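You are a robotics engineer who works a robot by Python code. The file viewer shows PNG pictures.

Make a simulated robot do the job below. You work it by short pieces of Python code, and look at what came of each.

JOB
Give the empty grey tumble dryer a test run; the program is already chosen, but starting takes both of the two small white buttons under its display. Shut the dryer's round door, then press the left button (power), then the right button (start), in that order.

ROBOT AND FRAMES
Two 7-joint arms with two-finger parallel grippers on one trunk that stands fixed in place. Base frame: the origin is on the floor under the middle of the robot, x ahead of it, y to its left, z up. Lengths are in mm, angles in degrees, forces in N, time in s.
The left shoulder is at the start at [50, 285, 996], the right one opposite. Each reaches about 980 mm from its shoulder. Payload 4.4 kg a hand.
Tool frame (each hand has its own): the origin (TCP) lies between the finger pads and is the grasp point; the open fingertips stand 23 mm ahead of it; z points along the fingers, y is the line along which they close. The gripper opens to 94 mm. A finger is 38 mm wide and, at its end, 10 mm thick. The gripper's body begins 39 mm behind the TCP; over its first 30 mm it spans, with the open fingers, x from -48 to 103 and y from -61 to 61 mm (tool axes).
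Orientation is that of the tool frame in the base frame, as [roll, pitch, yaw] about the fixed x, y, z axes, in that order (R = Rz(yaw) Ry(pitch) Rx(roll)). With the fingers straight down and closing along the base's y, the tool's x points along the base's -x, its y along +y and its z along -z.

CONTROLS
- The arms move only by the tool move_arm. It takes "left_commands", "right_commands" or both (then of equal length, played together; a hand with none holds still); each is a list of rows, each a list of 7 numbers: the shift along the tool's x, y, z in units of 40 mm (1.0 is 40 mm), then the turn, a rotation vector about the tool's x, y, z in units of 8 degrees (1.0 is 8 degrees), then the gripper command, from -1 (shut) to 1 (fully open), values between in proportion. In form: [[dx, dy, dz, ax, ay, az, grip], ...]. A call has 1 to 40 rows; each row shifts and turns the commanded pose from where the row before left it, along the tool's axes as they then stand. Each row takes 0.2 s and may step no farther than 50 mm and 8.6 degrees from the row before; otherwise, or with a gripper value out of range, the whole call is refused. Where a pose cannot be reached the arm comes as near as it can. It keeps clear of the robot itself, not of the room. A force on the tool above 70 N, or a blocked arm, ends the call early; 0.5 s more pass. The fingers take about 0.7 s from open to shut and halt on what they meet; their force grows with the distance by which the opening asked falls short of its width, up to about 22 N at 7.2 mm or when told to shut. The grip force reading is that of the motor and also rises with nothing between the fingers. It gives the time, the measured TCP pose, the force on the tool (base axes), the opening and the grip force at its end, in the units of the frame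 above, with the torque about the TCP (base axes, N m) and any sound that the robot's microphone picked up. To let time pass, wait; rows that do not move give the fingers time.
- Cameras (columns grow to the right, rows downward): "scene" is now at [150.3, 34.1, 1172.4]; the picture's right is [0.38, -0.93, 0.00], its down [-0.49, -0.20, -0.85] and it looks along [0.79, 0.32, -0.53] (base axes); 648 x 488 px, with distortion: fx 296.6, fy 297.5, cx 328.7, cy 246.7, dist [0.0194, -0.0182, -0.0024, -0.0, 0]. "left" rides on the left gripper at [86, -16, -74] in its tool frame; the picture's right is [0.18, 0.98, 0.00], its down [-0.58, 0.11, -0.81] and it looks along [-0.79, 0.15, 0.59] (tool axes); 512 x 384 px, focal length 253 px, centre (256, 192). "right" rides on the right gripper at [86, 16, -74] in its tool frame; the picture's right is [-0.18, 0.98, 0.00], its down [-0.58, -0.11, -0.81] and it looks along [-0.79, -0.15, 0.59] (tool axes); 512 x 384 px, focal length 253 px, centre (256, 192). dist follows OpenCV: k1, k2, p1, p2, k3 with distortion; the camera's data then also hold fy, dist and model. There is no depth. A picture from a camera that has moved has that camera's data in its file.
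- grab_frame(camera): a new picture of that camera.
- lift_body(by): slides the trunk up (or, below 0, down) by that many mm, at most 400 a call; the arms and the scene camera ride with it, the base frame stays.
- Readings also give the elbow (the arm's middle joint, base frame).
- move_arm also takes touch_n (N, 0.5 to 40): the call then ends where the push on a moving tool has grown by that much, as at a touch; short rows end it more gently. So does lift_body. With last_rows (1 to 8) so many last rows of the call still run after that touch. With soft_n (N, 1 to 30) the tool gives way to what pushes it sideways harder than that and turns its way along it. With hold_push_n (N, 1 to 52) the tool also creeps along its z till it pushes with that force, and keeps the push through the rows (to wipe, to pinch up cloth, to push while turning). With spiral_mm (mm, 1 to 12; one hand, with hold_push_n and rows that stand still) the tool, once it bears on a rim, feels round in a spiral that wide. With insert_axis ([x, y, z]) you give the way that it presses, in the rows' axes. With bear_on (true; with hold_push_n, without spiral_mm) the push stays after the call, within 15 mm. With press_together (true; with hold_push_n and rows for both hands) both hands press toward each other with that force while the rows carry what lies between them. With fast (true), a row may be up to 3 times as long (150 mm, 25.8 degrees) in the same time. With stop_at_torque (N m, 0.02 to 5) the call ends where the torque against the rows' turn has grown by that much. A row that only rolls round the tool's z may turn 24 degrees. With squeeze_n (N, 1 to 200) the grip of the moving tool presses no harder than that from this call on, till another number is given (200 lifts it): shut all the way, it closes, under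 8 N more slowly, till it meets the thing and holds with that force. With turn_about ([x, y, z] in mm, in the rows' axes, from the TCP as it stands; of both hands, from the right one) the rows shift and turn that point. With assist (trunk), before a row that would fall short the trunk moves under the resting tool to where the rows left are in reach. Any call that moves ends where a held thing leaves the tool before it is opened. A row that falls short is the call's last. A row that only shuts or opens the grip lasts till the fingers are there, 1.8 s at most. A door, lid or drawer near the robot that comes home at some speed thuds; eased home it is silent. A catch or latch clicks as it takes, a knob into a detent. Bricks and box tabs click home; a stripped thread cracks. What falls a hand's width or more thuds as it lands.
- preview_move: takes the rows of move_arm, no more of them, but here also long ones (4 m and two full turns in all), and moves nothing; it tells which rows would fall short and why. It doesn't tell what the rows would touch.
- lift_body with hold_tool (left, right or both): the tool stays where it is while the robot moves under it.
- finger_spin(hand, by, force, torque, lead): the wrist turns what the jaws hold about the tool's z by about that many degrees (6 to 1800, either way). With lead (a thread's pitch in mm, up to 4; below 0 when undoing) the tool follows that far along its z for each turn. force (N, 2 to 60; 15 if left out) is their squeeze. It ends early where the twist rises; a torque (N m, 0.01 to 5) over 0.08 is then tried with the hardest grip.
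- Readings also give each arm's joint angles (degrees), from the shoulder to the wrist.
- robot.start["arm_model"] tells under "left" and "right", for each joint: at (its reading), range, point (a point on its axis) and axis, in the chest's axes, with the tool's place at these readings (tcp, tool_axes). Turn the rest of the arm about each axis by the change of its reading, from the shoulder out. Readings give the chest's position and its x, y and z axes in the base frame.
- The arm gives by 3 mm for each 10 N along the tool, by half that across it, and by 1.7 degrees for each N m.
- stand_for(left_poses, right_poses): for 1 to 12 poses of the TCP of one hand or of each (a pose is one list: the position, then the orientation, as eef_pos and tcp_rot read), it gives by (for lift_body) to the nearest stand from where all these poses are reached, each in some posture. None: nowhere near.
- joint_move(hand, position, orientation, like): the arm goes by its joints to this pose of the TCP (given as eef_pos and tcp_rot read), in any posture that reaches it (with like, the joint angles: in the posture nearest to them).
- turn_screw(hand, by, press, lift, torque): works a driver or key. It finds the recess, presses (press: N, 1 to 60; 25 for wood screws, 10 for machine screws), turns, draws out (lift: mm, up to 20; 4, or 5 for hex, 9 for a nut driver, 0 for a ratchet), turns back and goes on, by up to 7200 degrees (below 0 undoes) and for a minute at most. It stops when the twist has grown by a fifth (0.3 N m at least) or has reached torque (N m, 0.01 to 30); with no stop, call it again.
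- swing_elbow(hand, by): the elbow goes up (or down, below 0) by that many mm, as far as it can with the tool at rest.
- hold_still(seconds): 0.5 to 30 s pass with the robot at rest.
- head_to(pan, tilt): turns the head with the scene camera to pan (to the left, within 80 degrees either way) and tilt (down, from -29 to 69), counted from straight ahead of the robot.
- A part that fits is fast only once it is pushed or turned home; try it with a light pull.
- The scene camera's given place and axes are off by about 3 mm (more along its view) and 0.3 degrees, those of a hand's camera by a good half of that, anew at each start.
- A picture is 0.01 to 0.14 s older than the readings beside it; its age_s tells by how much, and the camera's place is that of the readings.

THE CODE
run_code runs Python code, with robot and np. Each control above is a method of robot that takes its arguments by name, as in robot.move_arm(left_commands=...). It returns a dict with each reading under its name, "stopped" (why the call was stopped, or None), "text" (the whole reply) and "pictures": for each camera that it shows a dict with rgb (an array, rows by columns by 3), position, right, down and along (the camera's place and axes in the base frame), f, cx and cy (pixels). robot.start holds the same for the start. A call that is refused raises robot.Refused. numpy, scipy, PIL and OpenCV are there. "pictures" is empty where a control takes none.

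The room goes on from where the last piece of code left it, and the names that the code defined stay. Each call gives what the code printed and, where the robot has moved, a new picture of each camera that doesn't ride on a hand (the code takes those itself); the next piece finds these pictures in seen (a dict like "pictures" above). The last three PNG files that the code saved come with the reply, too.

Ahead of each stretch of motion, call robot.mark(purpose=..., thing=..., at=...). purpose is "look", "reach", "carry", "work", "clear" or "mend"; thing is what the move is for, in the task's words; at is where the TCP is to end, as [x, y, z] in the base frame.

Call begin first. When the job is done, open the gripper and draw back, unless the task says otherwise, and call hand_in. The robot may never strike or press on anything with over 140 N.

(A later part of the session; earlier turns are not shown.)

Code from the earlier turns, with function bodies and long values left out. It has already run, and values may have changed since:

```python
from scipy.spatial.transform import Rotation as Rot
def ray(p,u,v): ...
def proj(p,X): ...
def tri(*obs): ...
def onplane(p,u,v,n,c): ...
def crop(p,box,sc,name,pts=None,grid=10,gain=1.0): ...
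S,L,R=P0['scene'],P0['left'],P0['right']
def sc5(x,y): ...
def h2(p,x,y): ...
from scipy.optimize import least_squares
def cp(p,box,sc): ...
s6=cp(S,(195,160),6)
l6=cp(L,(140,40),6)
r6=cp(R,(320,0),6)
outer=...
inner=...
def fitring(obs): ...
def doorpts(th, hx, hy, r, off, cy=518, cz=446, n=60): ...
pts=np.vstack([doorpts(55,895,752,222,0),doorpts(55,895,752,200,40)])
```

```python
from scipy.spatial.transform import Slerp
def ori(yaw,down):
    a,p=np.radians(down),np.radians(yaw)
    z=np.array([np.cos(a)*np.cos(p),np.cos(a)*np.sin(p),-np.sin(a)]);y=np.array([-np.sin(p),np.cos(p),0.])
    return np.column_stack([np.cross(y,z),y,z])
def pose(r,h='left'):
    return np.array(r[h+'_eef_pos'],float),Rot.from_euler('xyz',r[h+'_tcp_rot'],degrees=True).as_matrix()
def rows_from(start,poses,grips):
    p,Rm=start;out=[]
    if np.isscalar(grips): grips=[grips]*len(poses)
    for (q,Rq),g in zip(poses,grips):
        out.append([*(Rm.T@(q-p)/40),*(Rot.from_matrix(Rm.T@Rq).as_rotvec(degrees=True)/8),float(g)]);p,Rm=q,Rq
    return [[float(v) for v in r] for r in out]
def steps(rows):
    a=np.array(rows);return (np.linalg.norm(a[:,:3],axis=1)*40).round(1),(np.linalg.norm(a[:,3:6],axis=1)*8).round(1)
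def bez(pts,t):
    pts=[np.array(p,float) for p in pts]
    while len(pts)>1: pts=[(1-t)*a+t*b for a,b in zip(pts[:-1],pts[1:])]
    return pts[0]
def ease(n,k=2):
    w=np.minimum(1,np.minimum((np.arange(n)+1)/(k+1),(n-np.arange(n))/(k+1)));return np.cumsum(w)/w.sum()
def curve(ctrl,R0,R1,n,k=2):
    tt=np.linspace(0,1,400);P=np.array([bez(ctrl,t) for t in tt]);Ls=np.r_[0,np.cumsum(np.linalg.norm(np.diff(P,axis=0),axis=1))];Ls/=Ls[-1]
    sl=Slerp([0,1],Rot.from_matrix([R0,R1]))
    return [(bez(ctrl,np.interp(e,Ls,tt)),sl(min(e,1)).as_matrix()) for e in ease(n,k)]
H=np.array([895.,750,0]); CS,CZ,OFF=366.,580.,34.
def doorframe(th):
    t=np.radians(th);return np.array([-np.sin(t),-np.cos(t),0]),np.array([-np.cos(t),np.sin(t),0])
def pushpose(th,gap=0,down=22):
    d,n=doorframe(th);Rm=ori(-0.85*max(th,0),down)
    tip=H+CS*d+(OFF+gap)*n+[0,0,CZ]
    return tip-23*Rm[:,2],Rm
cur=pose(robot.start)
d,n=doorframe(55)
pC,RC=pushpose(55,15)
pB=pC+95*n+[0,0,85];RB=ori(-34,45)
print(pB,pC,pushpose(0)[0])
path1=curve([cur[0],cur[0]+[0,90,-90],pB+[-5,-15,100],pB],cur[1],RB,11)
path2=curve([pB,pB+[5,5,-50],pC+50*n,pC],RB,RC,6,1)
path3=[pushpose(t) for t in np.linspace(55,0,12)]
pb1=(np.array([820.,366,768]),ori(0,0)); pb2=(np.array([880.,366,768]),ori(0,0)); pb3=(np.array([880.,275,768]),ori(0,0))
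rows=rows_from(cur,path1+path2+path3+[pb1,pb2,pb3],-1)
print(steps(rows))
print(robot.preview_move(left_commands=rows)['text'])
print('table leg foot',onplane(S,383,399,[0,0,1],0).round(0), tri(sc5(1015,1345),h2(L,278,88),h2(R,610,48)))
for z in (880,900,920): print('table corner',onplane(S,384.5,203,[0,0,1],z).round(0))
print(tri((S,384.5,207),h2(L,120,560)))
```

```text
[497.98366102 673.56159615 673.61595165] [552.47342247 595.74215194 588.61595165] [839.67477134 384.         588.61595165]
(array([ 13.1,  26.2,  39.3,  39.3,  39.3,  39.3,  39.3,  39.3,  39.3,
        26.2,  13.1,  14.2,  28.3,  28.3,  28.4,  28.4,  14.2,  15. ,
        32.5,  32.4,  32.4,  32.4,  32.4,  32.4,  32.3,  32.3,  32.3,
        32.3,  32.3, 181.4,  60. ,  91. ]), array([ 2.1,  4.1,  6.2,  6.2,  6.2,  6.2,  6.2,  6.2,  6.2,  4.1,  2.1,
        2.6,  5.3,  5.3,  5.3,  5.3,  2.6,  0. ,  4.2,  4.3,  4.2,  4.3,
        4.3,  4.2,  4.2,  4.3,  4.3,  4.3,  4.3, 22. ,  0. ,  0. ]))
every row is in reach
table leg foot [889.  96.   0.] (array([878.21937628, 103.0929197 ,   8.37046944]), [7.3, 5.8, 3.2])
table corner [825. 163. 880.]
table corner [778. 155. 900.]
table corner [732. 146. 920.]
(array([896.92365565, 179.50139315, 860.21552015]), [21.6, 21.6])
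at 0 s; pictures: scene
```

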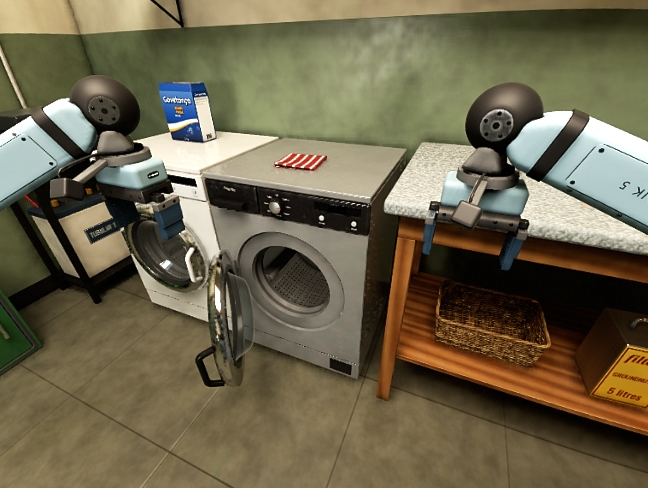

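```python
robot.mark(purpose="reach",thing="the dryer's round door",at=[float(v) for v in pC])
g=np.clip(np.linspace(1,-1.6,len(path1)),-1,1)
r=robot.move_arm(left_commands=rows_from(cur,path1,g));print(r['text'])
L1=robot.grab_frame(camera='left')['pictures']['left'];S1=robot.grab_frame(camera='scene')['pictures']['scene']
pts=np.vstack([doorpts(55,895,750,222,0),doorpts(55,895,750,190,34),pushpose(55)[0]+23*RC[:,2]])
crop(L1,(0,0,512,384),2,'l.png',pts=pts,grid=50)
crop(L1,(0,0,512,260),3,'r.png',grid=20,gain=1.2)
```

```text
time_s: 2.7
left_eef_pos: [498.1, 672.7, 673.7]
left_tcp_rot: [180.0, 44.8, 145.9]
left_ft_force: [1.1, 0.2, 0.0]
left_ft_torque: [-0.01, 0.0, 0.0]
left_opening: 0.2
left_grip_force: 15.4
left_joint angles: [41.1, 91.7, -71.8, 89.8, 143.9, -31.6, -75.2]
left_elbow: [59.0, 705.6, 992.1]
right_eef_pos: [566.9, -10.8, 949.5]
right_tcp_rot: [-180.0, 0.0, 180.0]
right_ft_force: [1.6, -0.5, 0.4]
right_ft_torque: [0.0, -0.02, -0.04]
right_opening: 93.8
right_grip_force: 0.0
right_joint angles: [87.9, 15.2, -71.0, 92.5, -91.3, 108.5, -103.2]
right_elbow: [460.2, -379.1, 981.7]
left joints allow a turn about the tool's z of: [90.0, -240.0]
trunk travel left (down, up): [-75.0, 488.0]
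chest position: [-0.2, 0.1, 992.6]
chest axes: [[1.0, 0.0, 0.0], [0.0, 1.0, 0.0001], [0.0, -0.0001, 1.0]]
head pan, tilt: [22.3, 31.8]
at 3 s; pictures: scene, l.png, r.png
```

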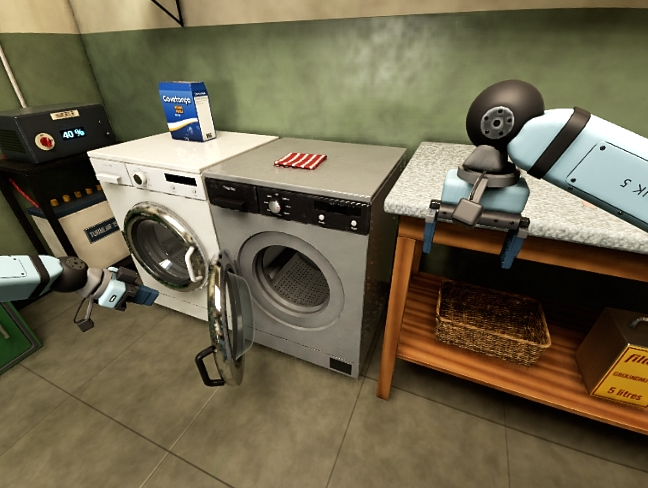

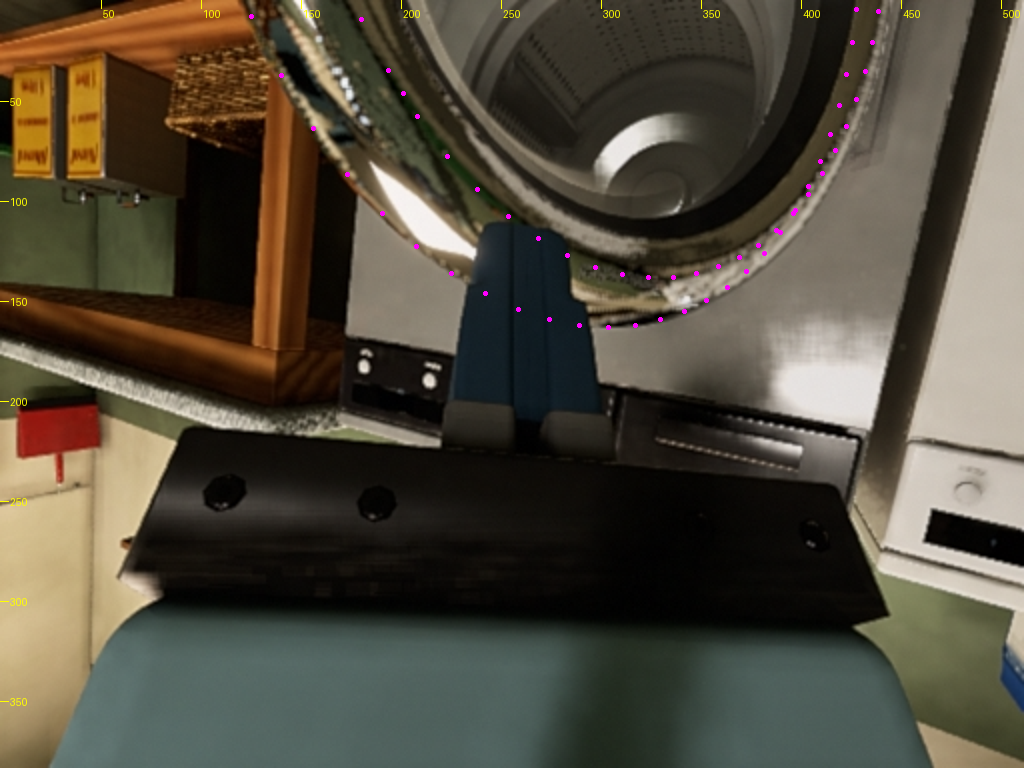

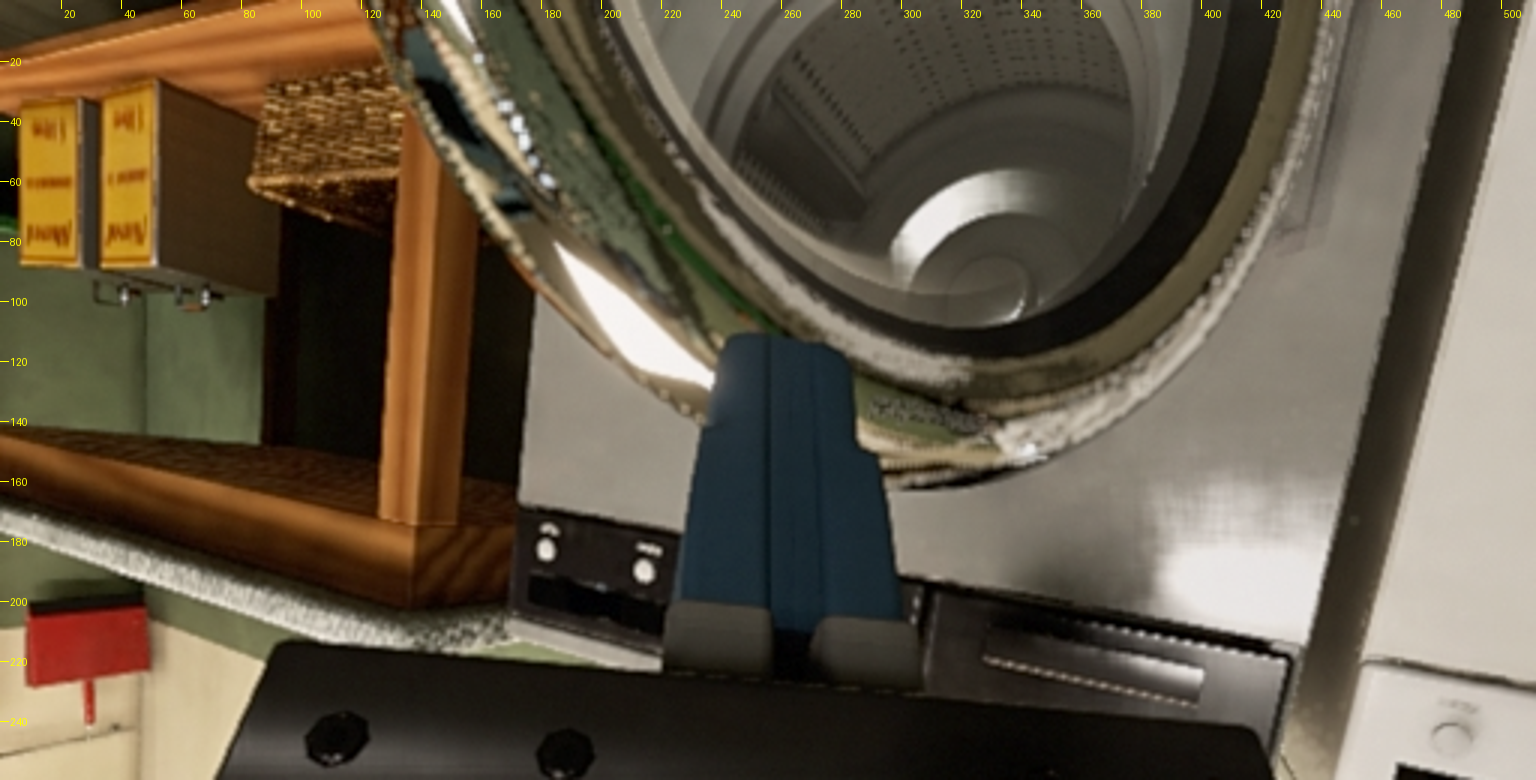

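```python
def blob(p,u,v,rad=4,thr=0.5):
    g=p['rgb'].astype(float).mean(2);u0,v0=int(round(u)),int(round(v))
    w=g[v0-rad:v0+rad+1,u0-rad:u0+rad+1];yy,xx=np.mgrid[v0-rad:v0+rad+1,u0-rad:u0+rad+1]
    t=w.min()+thr*(w.max()-w.min());m=np.clip(w-t,0,None)*(((xx-u)**2+(yy-v)**2)<=rad*rad)
    return (p,(m*xx).sum()/m.sum(),(m*yy).sum()/m.sum())
oP=[blob(S,321,217.6,3),blob(S1,321,217,3),blob(L1,214,189.5,4)]
oS=[blob(S,353.2,223.5,3),blob(S1,353.2,223,3),blob(L1,181.5,182.5,4)]
print([o[1:] for o in oP+oS])
print('power',tri(*oP),'start',tri(*oS))
print('hinge top',tri((S,234.5,259.5),(L1,430,82)))
tip=pushpose(55)[0]+23*RC[:,2]
pts=np.vstack([doorpts(55,895,750,r_,34,n=120) for r_ in (170,190)]+[[895,750,z] for z in range(440,530,10)])
crop(L1,(110,0,480,180),4,'l.png',pts=pts,grid=20,gain=1.3)
print(proj(L1,tip))
```

```text
[(np.float64(321.0439549074361), np.float64(217.46633571206948)), (np.float64(321.071024512885), np.float64(216.65535302744604)), (np.float64(214.1943465247755), np.float64(190.01543066178914)), (np.float64(353.33309901586665), np.float64(223.42398071901988)), (np.float64(353.3523868696283), np.float64(222.5779227503365)), (np.float64(181.50942755223372), np.float64(183.00203838967215))]
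power (array([906.00421933, 368.94749125, 763.85754446]), [1.7, 1.9, 3.6]) start (array([905.73303843, 264.16561243, 763.78371201]), [1.8, 2.1, 3.9])
hinge top (array([927.10749883, 767.74507203, 497.87912405]), [5.2, 5.2])
[[201.41822431  46.48625187]]
at 3 s; pictures: l.png
```

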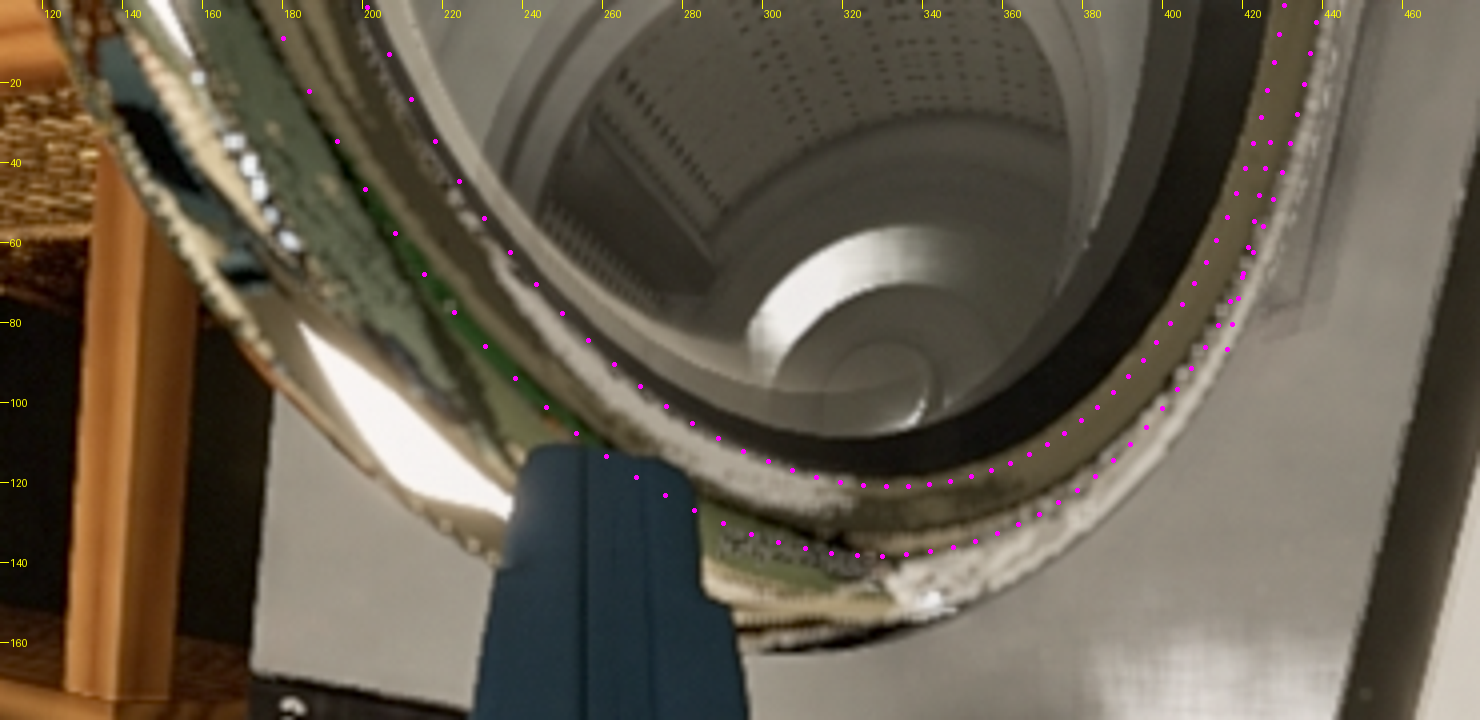

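```python
H=np.array([899.,757,0]); TH0=54.6
d,n=doorframe(TH0); P55=np.array([895.,750,0])+366*doorframe(55)[0]+34*doorframe(55)[1]
CS=float((P55-H)@d); OFF=float((P55-H)@n); CZ=573.
print(CS,OFF)
cur=pose(r)
pC,RC=pushpose(TH0,18,18)
path2=curve([cur[0],cur[0]+[5,5,-55],pC+50*n,pC],cur[1],RC,7,1)
rows=rows_from(cur,path2,-1);print(steps(rows))
r=robot.move_arm(left_commands=rows);print(r['text'])
if r['stopped'] is None and np.linalg.norm(r['left_ft_force'])<5:
    cur=pose(r)
    path3=[pushpose(TH0,g_,18) for g_ in (12,6,0)]+[pushpose(TH0+(6-TH0)*e,0,18) for e in ease(21,4)]
    rows=rows_from(cur,path3,-1);print(steps(rows))
    robot.mark(purpose="work",thing="shut the dryer's round door",at=[float(v) for v in pushpose(0,0,18)[0]])
    r=robot.move_arm(left_commands=rows);print(r['text'])
L2=robot.grab_frame(camera='left')['pictures']['left'];S2=robot.grab_frame(camera='scene')['pictures']['scene']
crop(L2,(0,0,512,384),2,'l.png',grid=50,gain=1.2)
crop(S2,(195,160,380,385),5,'s.png',gain=1.2)
```

```text
373.06919737735683 33.16554283230821
(array([12.2, 24.3, 24.3, 24.3, 24.3, 24.3, 12.2]), array([2.5, 5. , 5. , 5. , 5. , 5. , 2.5]))
time_s: 5.2
left_eef_pos: [551.1, 598.0, 579.5]
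left_tcp_rot: [-179.9, 72.1, 133.8]
left_ft_force: [0.4, -0.5, -0.3]
left_ft_torque: [0.01, -0.02, 0.03]
left_opening: 0.2
left_grip_force: 15.4
left_joint angles: [4.5, 62.1, -22.3, 72.4, 152.3, -49.2, -105.2]
left_elbow: [82.9, 652.7, 793.9]
right_eef_pos: [566.9, -10.8, 949.5]
right_tcp_rot: [-180.0, 0.0, 180.0]
right_ft_force: [-0.7, 0.0, -0.7]
right_ft_torque: [-0.03, 0.01, 0.0]
right_opening: 93.8
right_grip_force: 0.1
right_joint angles: [87.7, 15.2, -71.1, 92.6, -91.4, 108.4, -103.2]
right_elbow: [458.5, -378.4, 986.6]
left joints allow a turn about the tool's z of: [80.0, -280.0]
trunk travel left (down, up): [-75.0, 488.0]
chest position: [-0.4, 0.1, 996.3]
chest axes: [[1.0, 0.0, 0.0], [0.0, 1.0, 0.0], [0.0, 0.0, 1.0]]
head pan, tilt: [22.3, 31.8]
(array([ 5.2,  6. ,  6. ,  3.8,  7.6, 11.3, 15.1, 18.9, 18.9, 18.9, 18.9,
       18.9, 18.9, 18.9, 18.9, 18.8, 18.8, 18.8, 18.8, 18.8, 15.1, 11.3,
        7.5,  3.8]), array([0.2, 0. , 0. , 0.5, 1. , 1.5, 1.9, 2.4, 2.4, 2.4, 2.4, 2.4, 2.4,
       2.4, 2.4, 2.4, 2.4, 2.4, 2.4, 2.4, 1.9, 1.5, 1. , 0.5]))
time_s: 10.5
left_eef_pos: [805.1, 391.1, 581.4]
left_tcp_rot: [-180.0, 72.0, 174.5]
left_ft_force: [-0.4, -0.3, -0.3]
left_ft_torque: [-0.02, 0.0, -0.01]
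left_opening: 0.2
left_grip_force: 15.3
left_joint angles: [52.3, 41.0, -77.7, 65.2, 147.2, 19.5, -70.8]
left_elbow: [313.6, 545.4, 797.1]
right_eef_pos: [566.9, -10.7, 949.5]
right_tcp_rot: [-180.0, 0.0, 180.0]
right_ft_force: [-0.1, 0.2, -0.9]
right_ft_torque: [0.02, 0.03, -0.02]
right_opening: 93.8
right_grip_force: 0.1
right_joint angles: [87.8, 15.2, -71.1, 92.5, -91.4, 108.4, -103.2]
right_elbow: [458.5, -378.4, 986.6]
left joints allow a turn about the tool's z of: [150.0, -280.0]
trunk travel left (down, up): [-75.0, 488.0]
chest position: [0.8, -0.9, 995.3]
chest axes: [[1.0, 0.0, 0.0], [0.0, 1.0, 0.0], [0.0, 0.0, 1.0]]
head pan, tilt: [22.3, 31.8]
at 10 s; pictures: scene, l.png, s.png
```

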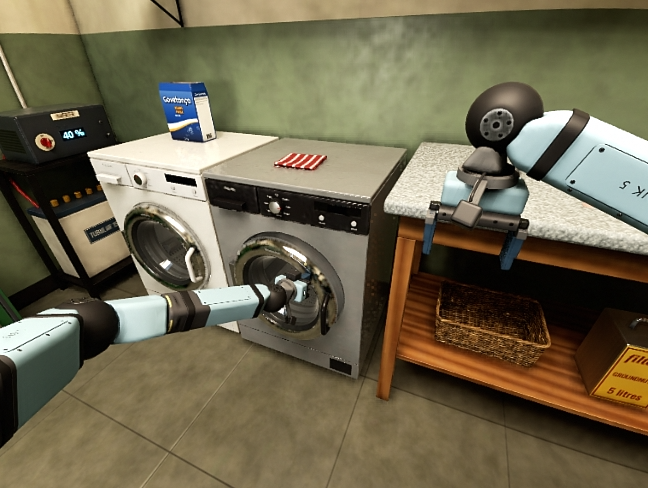

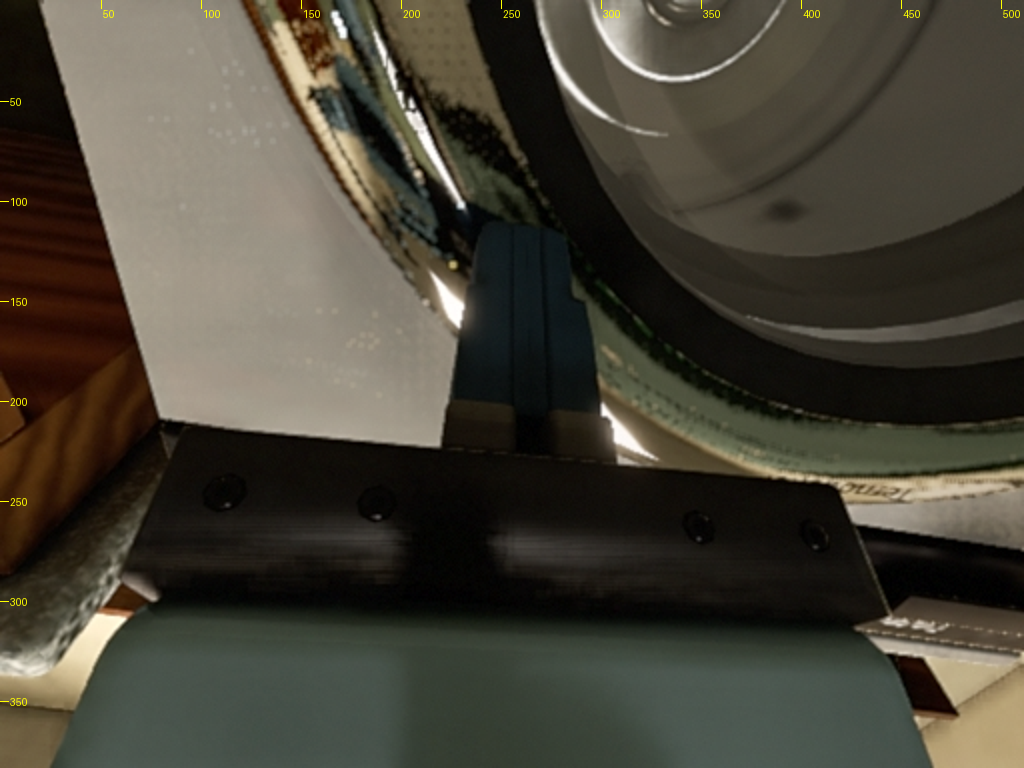

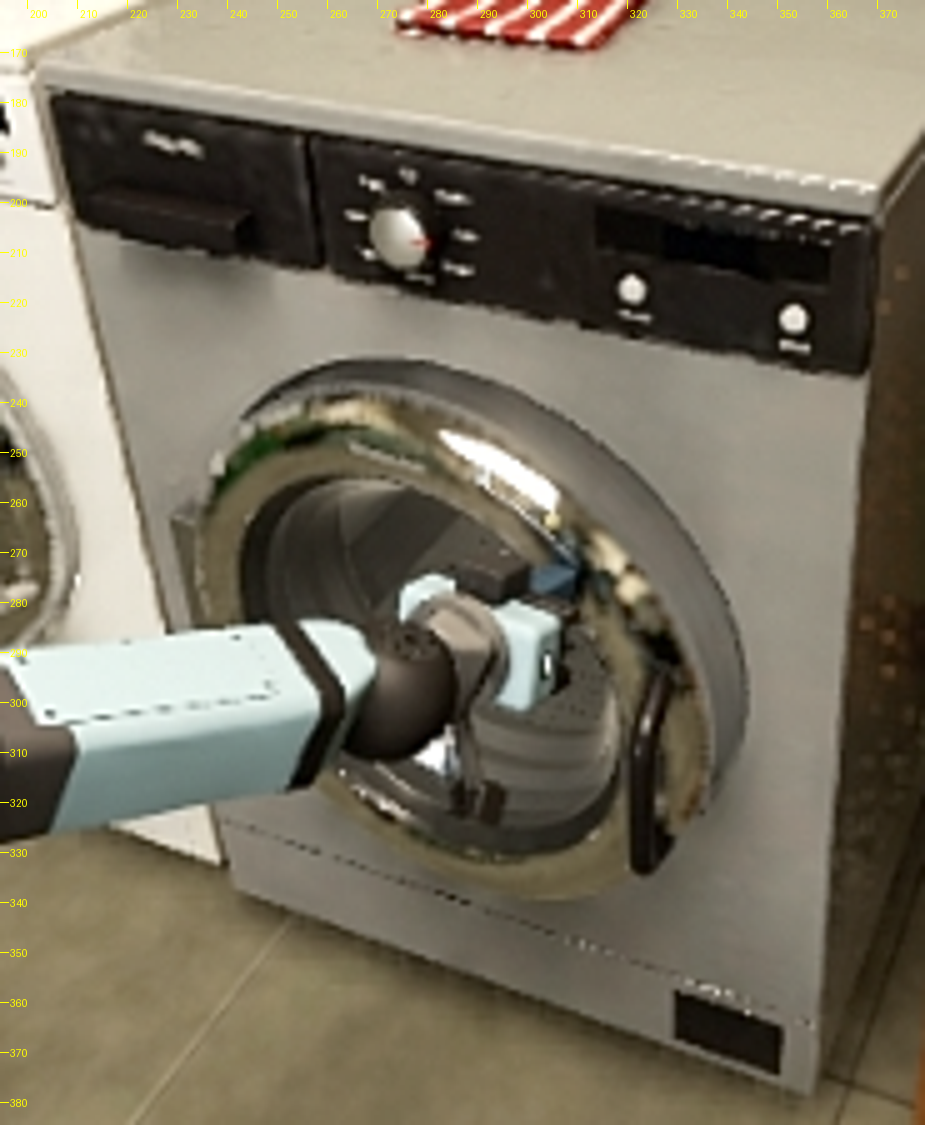

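```python
cur=pose(r)
path4=[pushpose(t,0,18) for t in np.arange(5.4,-3.7,-0.6)]
rows=rows_from(cur,path4,-1);print(steps(rows))
r=robot.move_arm(left_commands=rows,touch_n=25);print(r['text'])
L3=robot.grab_frame(camera='left')['pictures']['left'];S3=robot.grab_frame(camera='scene')['pictures']['scene']
crop(L3,(0,0,512,384),2,'l.png',grid=50,gain=1.2)
crop(S3,(195,160,380,385),5,'s.png',gain=1.2)
```

```text
(array([4.2, 3.9, 3.9, 3.9, 3.9, 3.9, 3.9, 3.9, 3.9, 3.9, 3.9, 3.9, 3.9,
       3.9, 3.9, 3.9]), array([0.9, 0.5, 0.5, 0.5, 0.5, 0.5, 0.5, 0.5, 0.5, 0.5, 0. , 0. , 0. ,
       0. , 0. , 0. ]))
time_s: 13.3
left_eef_pos: [836.0, 385.2, 579.8]
left_tcp_rot: [180.0, 72.2, -179.8]
left_ft_force: [-4.8, -0.7, 0.7]
left_ft_torque: [-0.01, -0.01, -0.02]
left_opening: 0.2
left_grip_force: 15.5
left_joint angles: [54.6, 35.6, -78.8, 58.2, 151.1, 23.2, -72.2]
left_elbow: [339.4, 515.0, 791.9]
right_eef_pos: [566.9, -10.9, 949.6]
right_tcp_rot: [-180.0, 0.0, 180.0]
right_ft_force: [0.0, 0.7, 0.1]
right_ft_torque: [-0.03, 0.01, 0.01]
right_opening: 93.8
right_grip_force: 0.1
right_joint angles: [87.8, 15.2, -71.1, 92.5, -91.4, 108.4, -103.2]
right_elbow: [458.5, -378.4, 986.6]
left joints allow a turn about the tool's z of: [150.0, -280.0]
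trunk travel left (down, up): [-75.0, 489.0]
chest position: [0.7, -0.9, 995.3]
chest axes: [[1.0, 0.0, 0.0002], [0.0, 1.0, 0.0], [-0.0002, 0.0, 1.0]]
head pan, tilt: [22.3, 31.8]
heard: click
stopped in row 12 (left hand): the force on the tool changed by as much as was asked; the commanded pose now lies on the row's line, as far along as the tool got
at 13 s; pictures: scene, l.png, s.png
```

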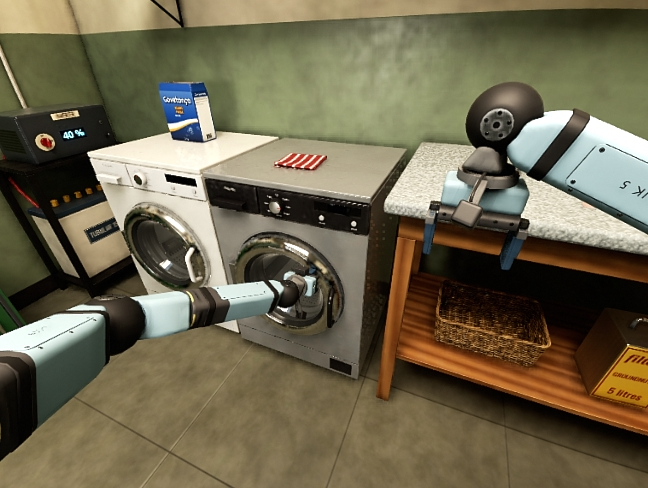

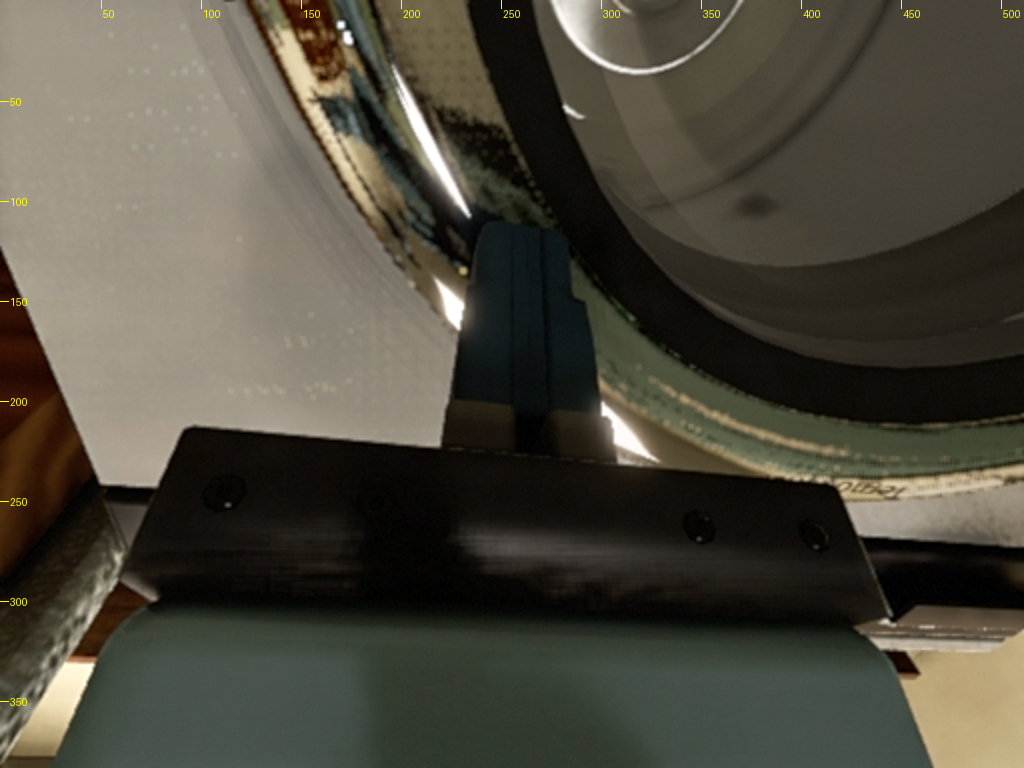

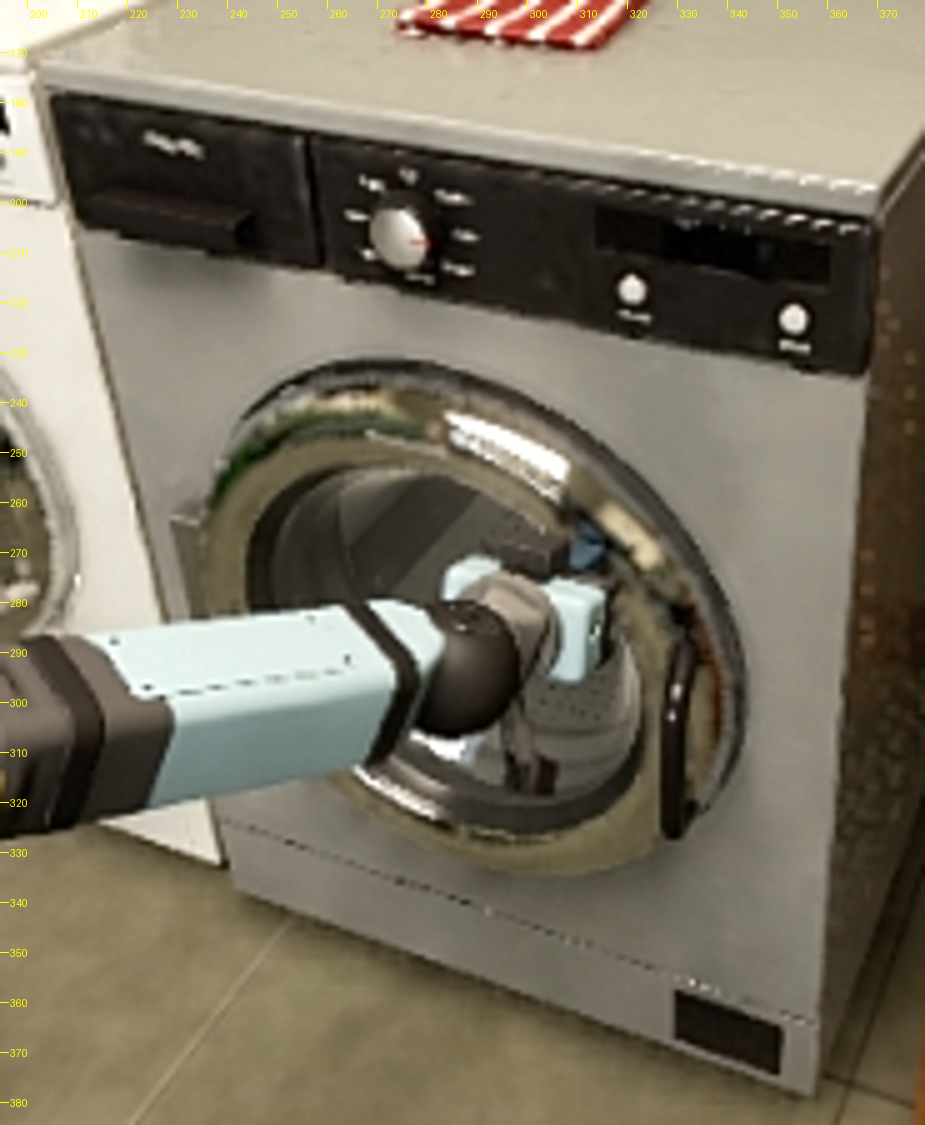

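```python
l3=cp(L3,(0,0),2); l2=cp(L2,(0,0),2); l1=cp(L1,(110,0),4)
# outer edge of the dark inner ring (inner edge of the chrome)
def edgepts(p,guess,half=5):
    return guess
crop(S3,(220,225,350,340),10,'s.png',gain=1.3)
crop(L3,(220,0,512,260),4,'l.png',gain=1.6,grid=20)
crop(S3,(115,190,225,300),10,'r.png',gain=1.2)
```

```text
at 13 s; pictures: s.png, l.png, r.png
```

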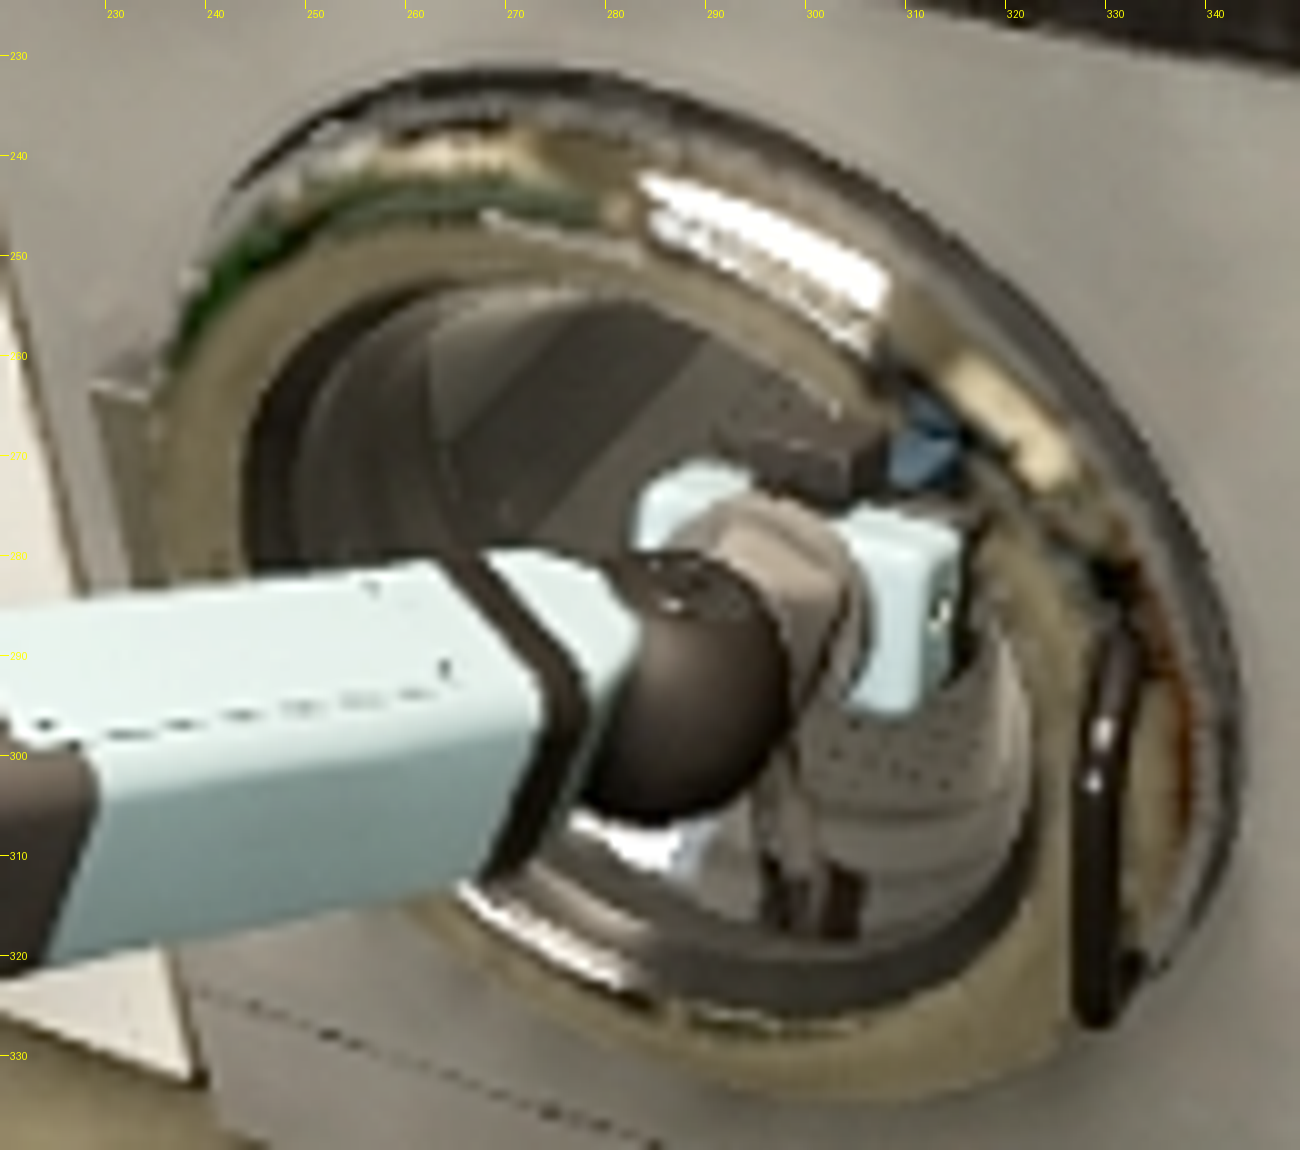

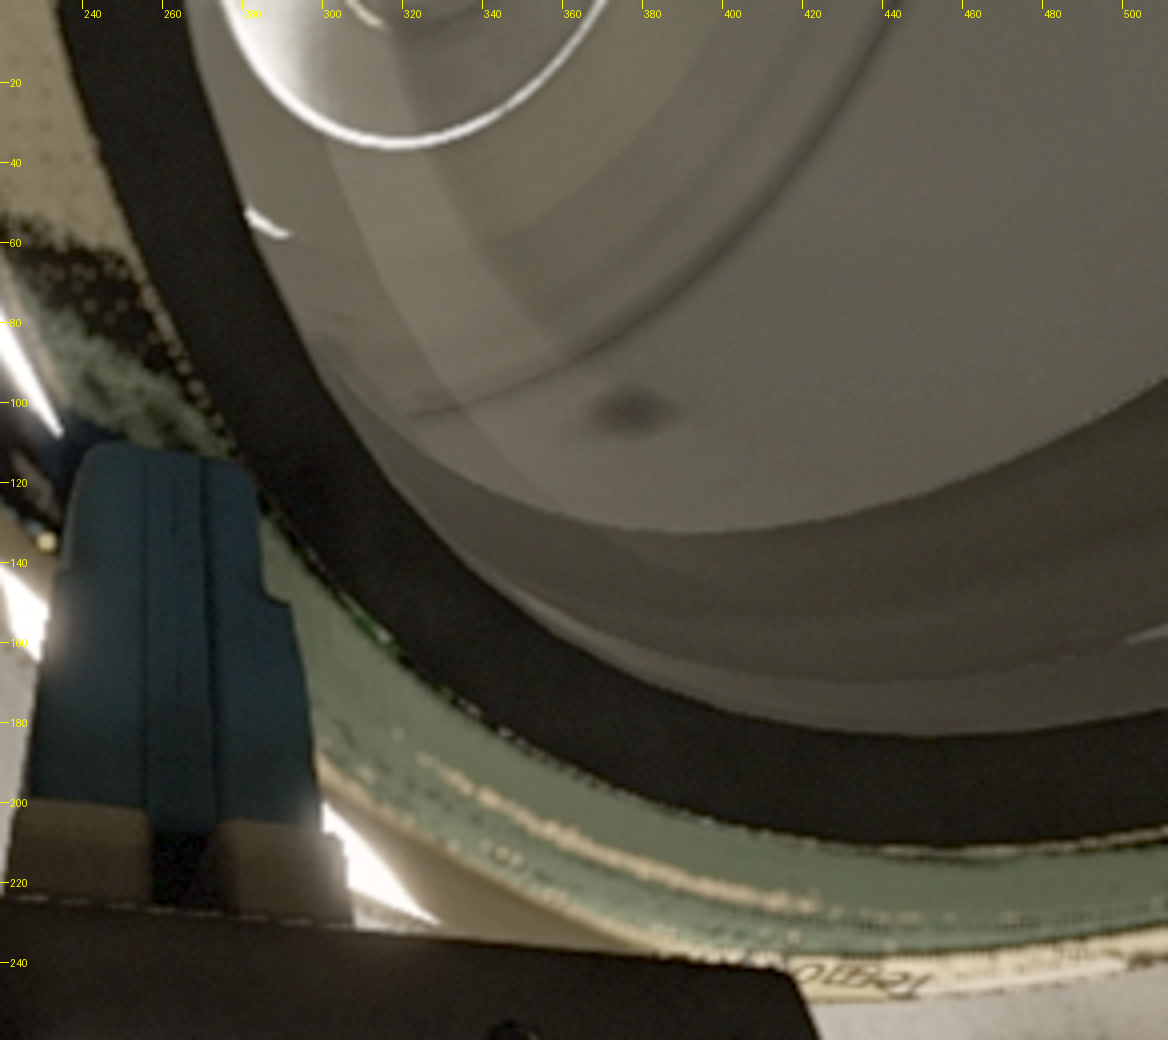

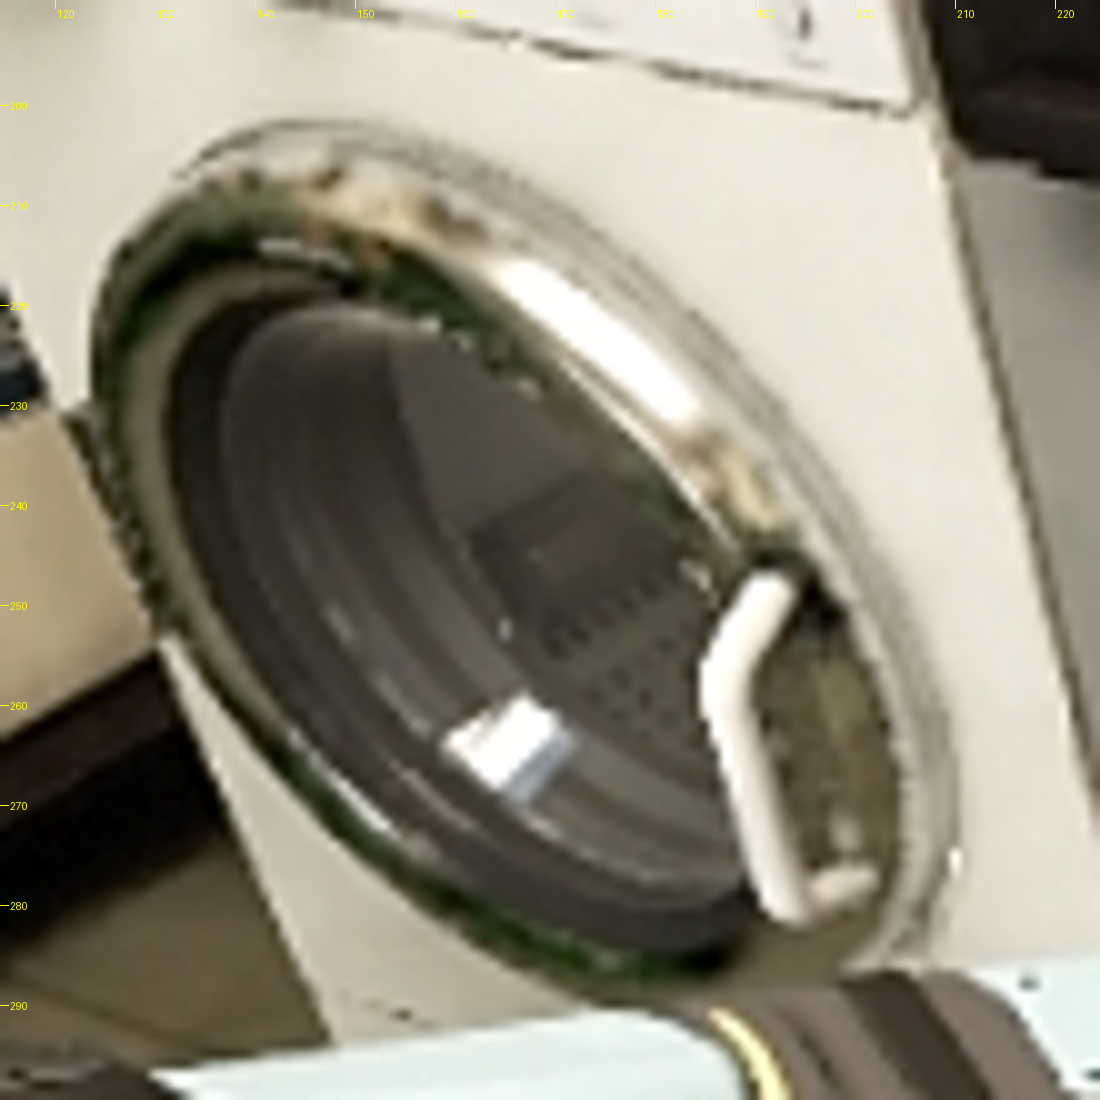

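```python
s10=cp(S3,(220,225),10); l4=cp(L3,(220,0),4)
so=[s10(*a) for a in [(243,560),(242,470),(265,390),(330,312),(420,277),(1037,800),(1020,890),(950,975),(820,1018),(700,1008)]]
lo=[l4(*a) for a in [(58,5),(88,130),(140,260),(240,460),(400,650),(550,760),(720,825),(900,848),(1050,843),(1160,830)]]
print(fitring(so+lo))
cur=pose(r)
BP=np.array([906.,369,764]); BS=np.array([906.,264,764])
RBt=ori(0,0)
pre=BP-[23+45,0,0]
path5=curve([cur[0],cur[0]+[-55,0,25],pre+[-55,3,-25],pre],cur[1],RBt,9,2)
rows=rows_from(cur,path5,-1);print(steps(rows));print(np.array([p for p,_ in path5]).round(0))
print(robot.preview_move(left_commands=rows)['text'])
```

```text
(array([ 8.72317e+02,  5.20463e+02,  4.46647e+02,  1.69640e+02,
       -8.00000e-03]), np.float64(0.6883368527096102))
(array([10.1, 20.2, 30.3, 30.3, 30.4, 30.3, 30.3, 20.2, 10.1]), array([0.8, 1.7, 2.5, 2.5, 2.5, 2.5, 2.5, 1.7, 0.8]))
[[827. 385. 585.]
 [814. 384. 600.]
 [801. 382. 627.]
 [796. 380. 657.]
 [797. 377. 687.]
 [803. 374. 717.]
 [816. 371. 744.]
 [829. 370. 759.]
 [838. 369. 764.]]
every row is in reach
at 13 s; pictures: scene
```

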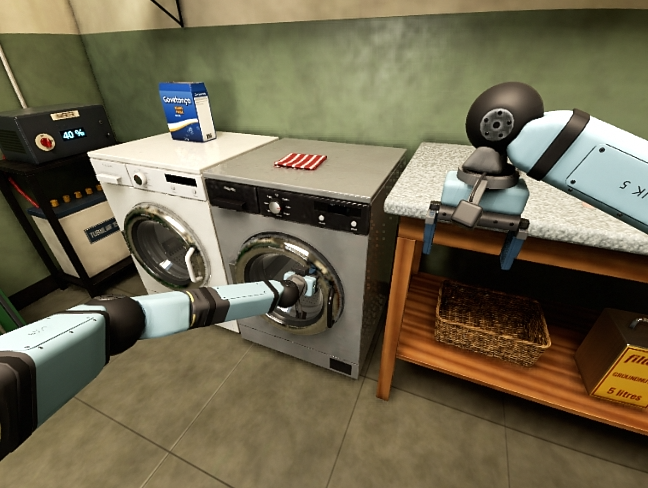

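```python
robot.mark(purpose="reach",thing="the left button (power)",at=[float(v) for v in BP-[23,0,0]])
r=robot.move_arm(left_commands=rows);print(r['text'])
L4=robot.grab_frame(camera='left')['pictures']['left'];S4=robot.grab_frame(camera='scene')['pictures']['scene']
crop(L4,(0,0,512,384),2,'l.png',grid=50,gain=1.3,pts=[BP,BS])
crop(S4,(195,160,380,385),5,'s.png',gain=1.2)
```

```text
time_s: 15.6
left_eef_pos: [839.0, 369.4, 764.4]
left_tcp_rot: [-134.9, 89.6, -134.7]
left_ft_force: [0.5, 0.6, -0.2]
left_ft_torque: [-0.03, 0.06, -0.02]
left_opening: 0.2
left_grip_force: 15.8
left_joint angles: [59.3, 42.5, -72.3, 75.3, 144.9, 32.2, -72.6]
left_elbow: [327.2, 556.3, 837.7]
right_eef_pos: [567.0, -10.7, 949.5]
right_tcp_rot: [-180.0, 0.0, 180.0]
right_ft_force: [0.8, 0.2, -0.3]
right_ft_torque: [-0.02, 0.02, -0.02]
right_opening: 93.8
right_grip_force: 0.1
right_joint angles: [87.8, 15.2, -71.1, 92.5, -91.4, 108.4, -103.2]
right_elbow: [458.5, -378.4, 986.6]
left joints allow a turn about the tool's z of: [140.0, -300.0]
trunk travel left (down, up): [-75.0, 489.0]
chest position: [0.9, -0.9, 995.3]
chest axes: [[1.0, 0.0, -0.0001], [0.0, 1.0, 0.0], [0.0001, 0.0, 1.0]]
head pan, tilt: [22.3, 31.8]
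at 16 s; pictures: scene, l.png, s.png
```

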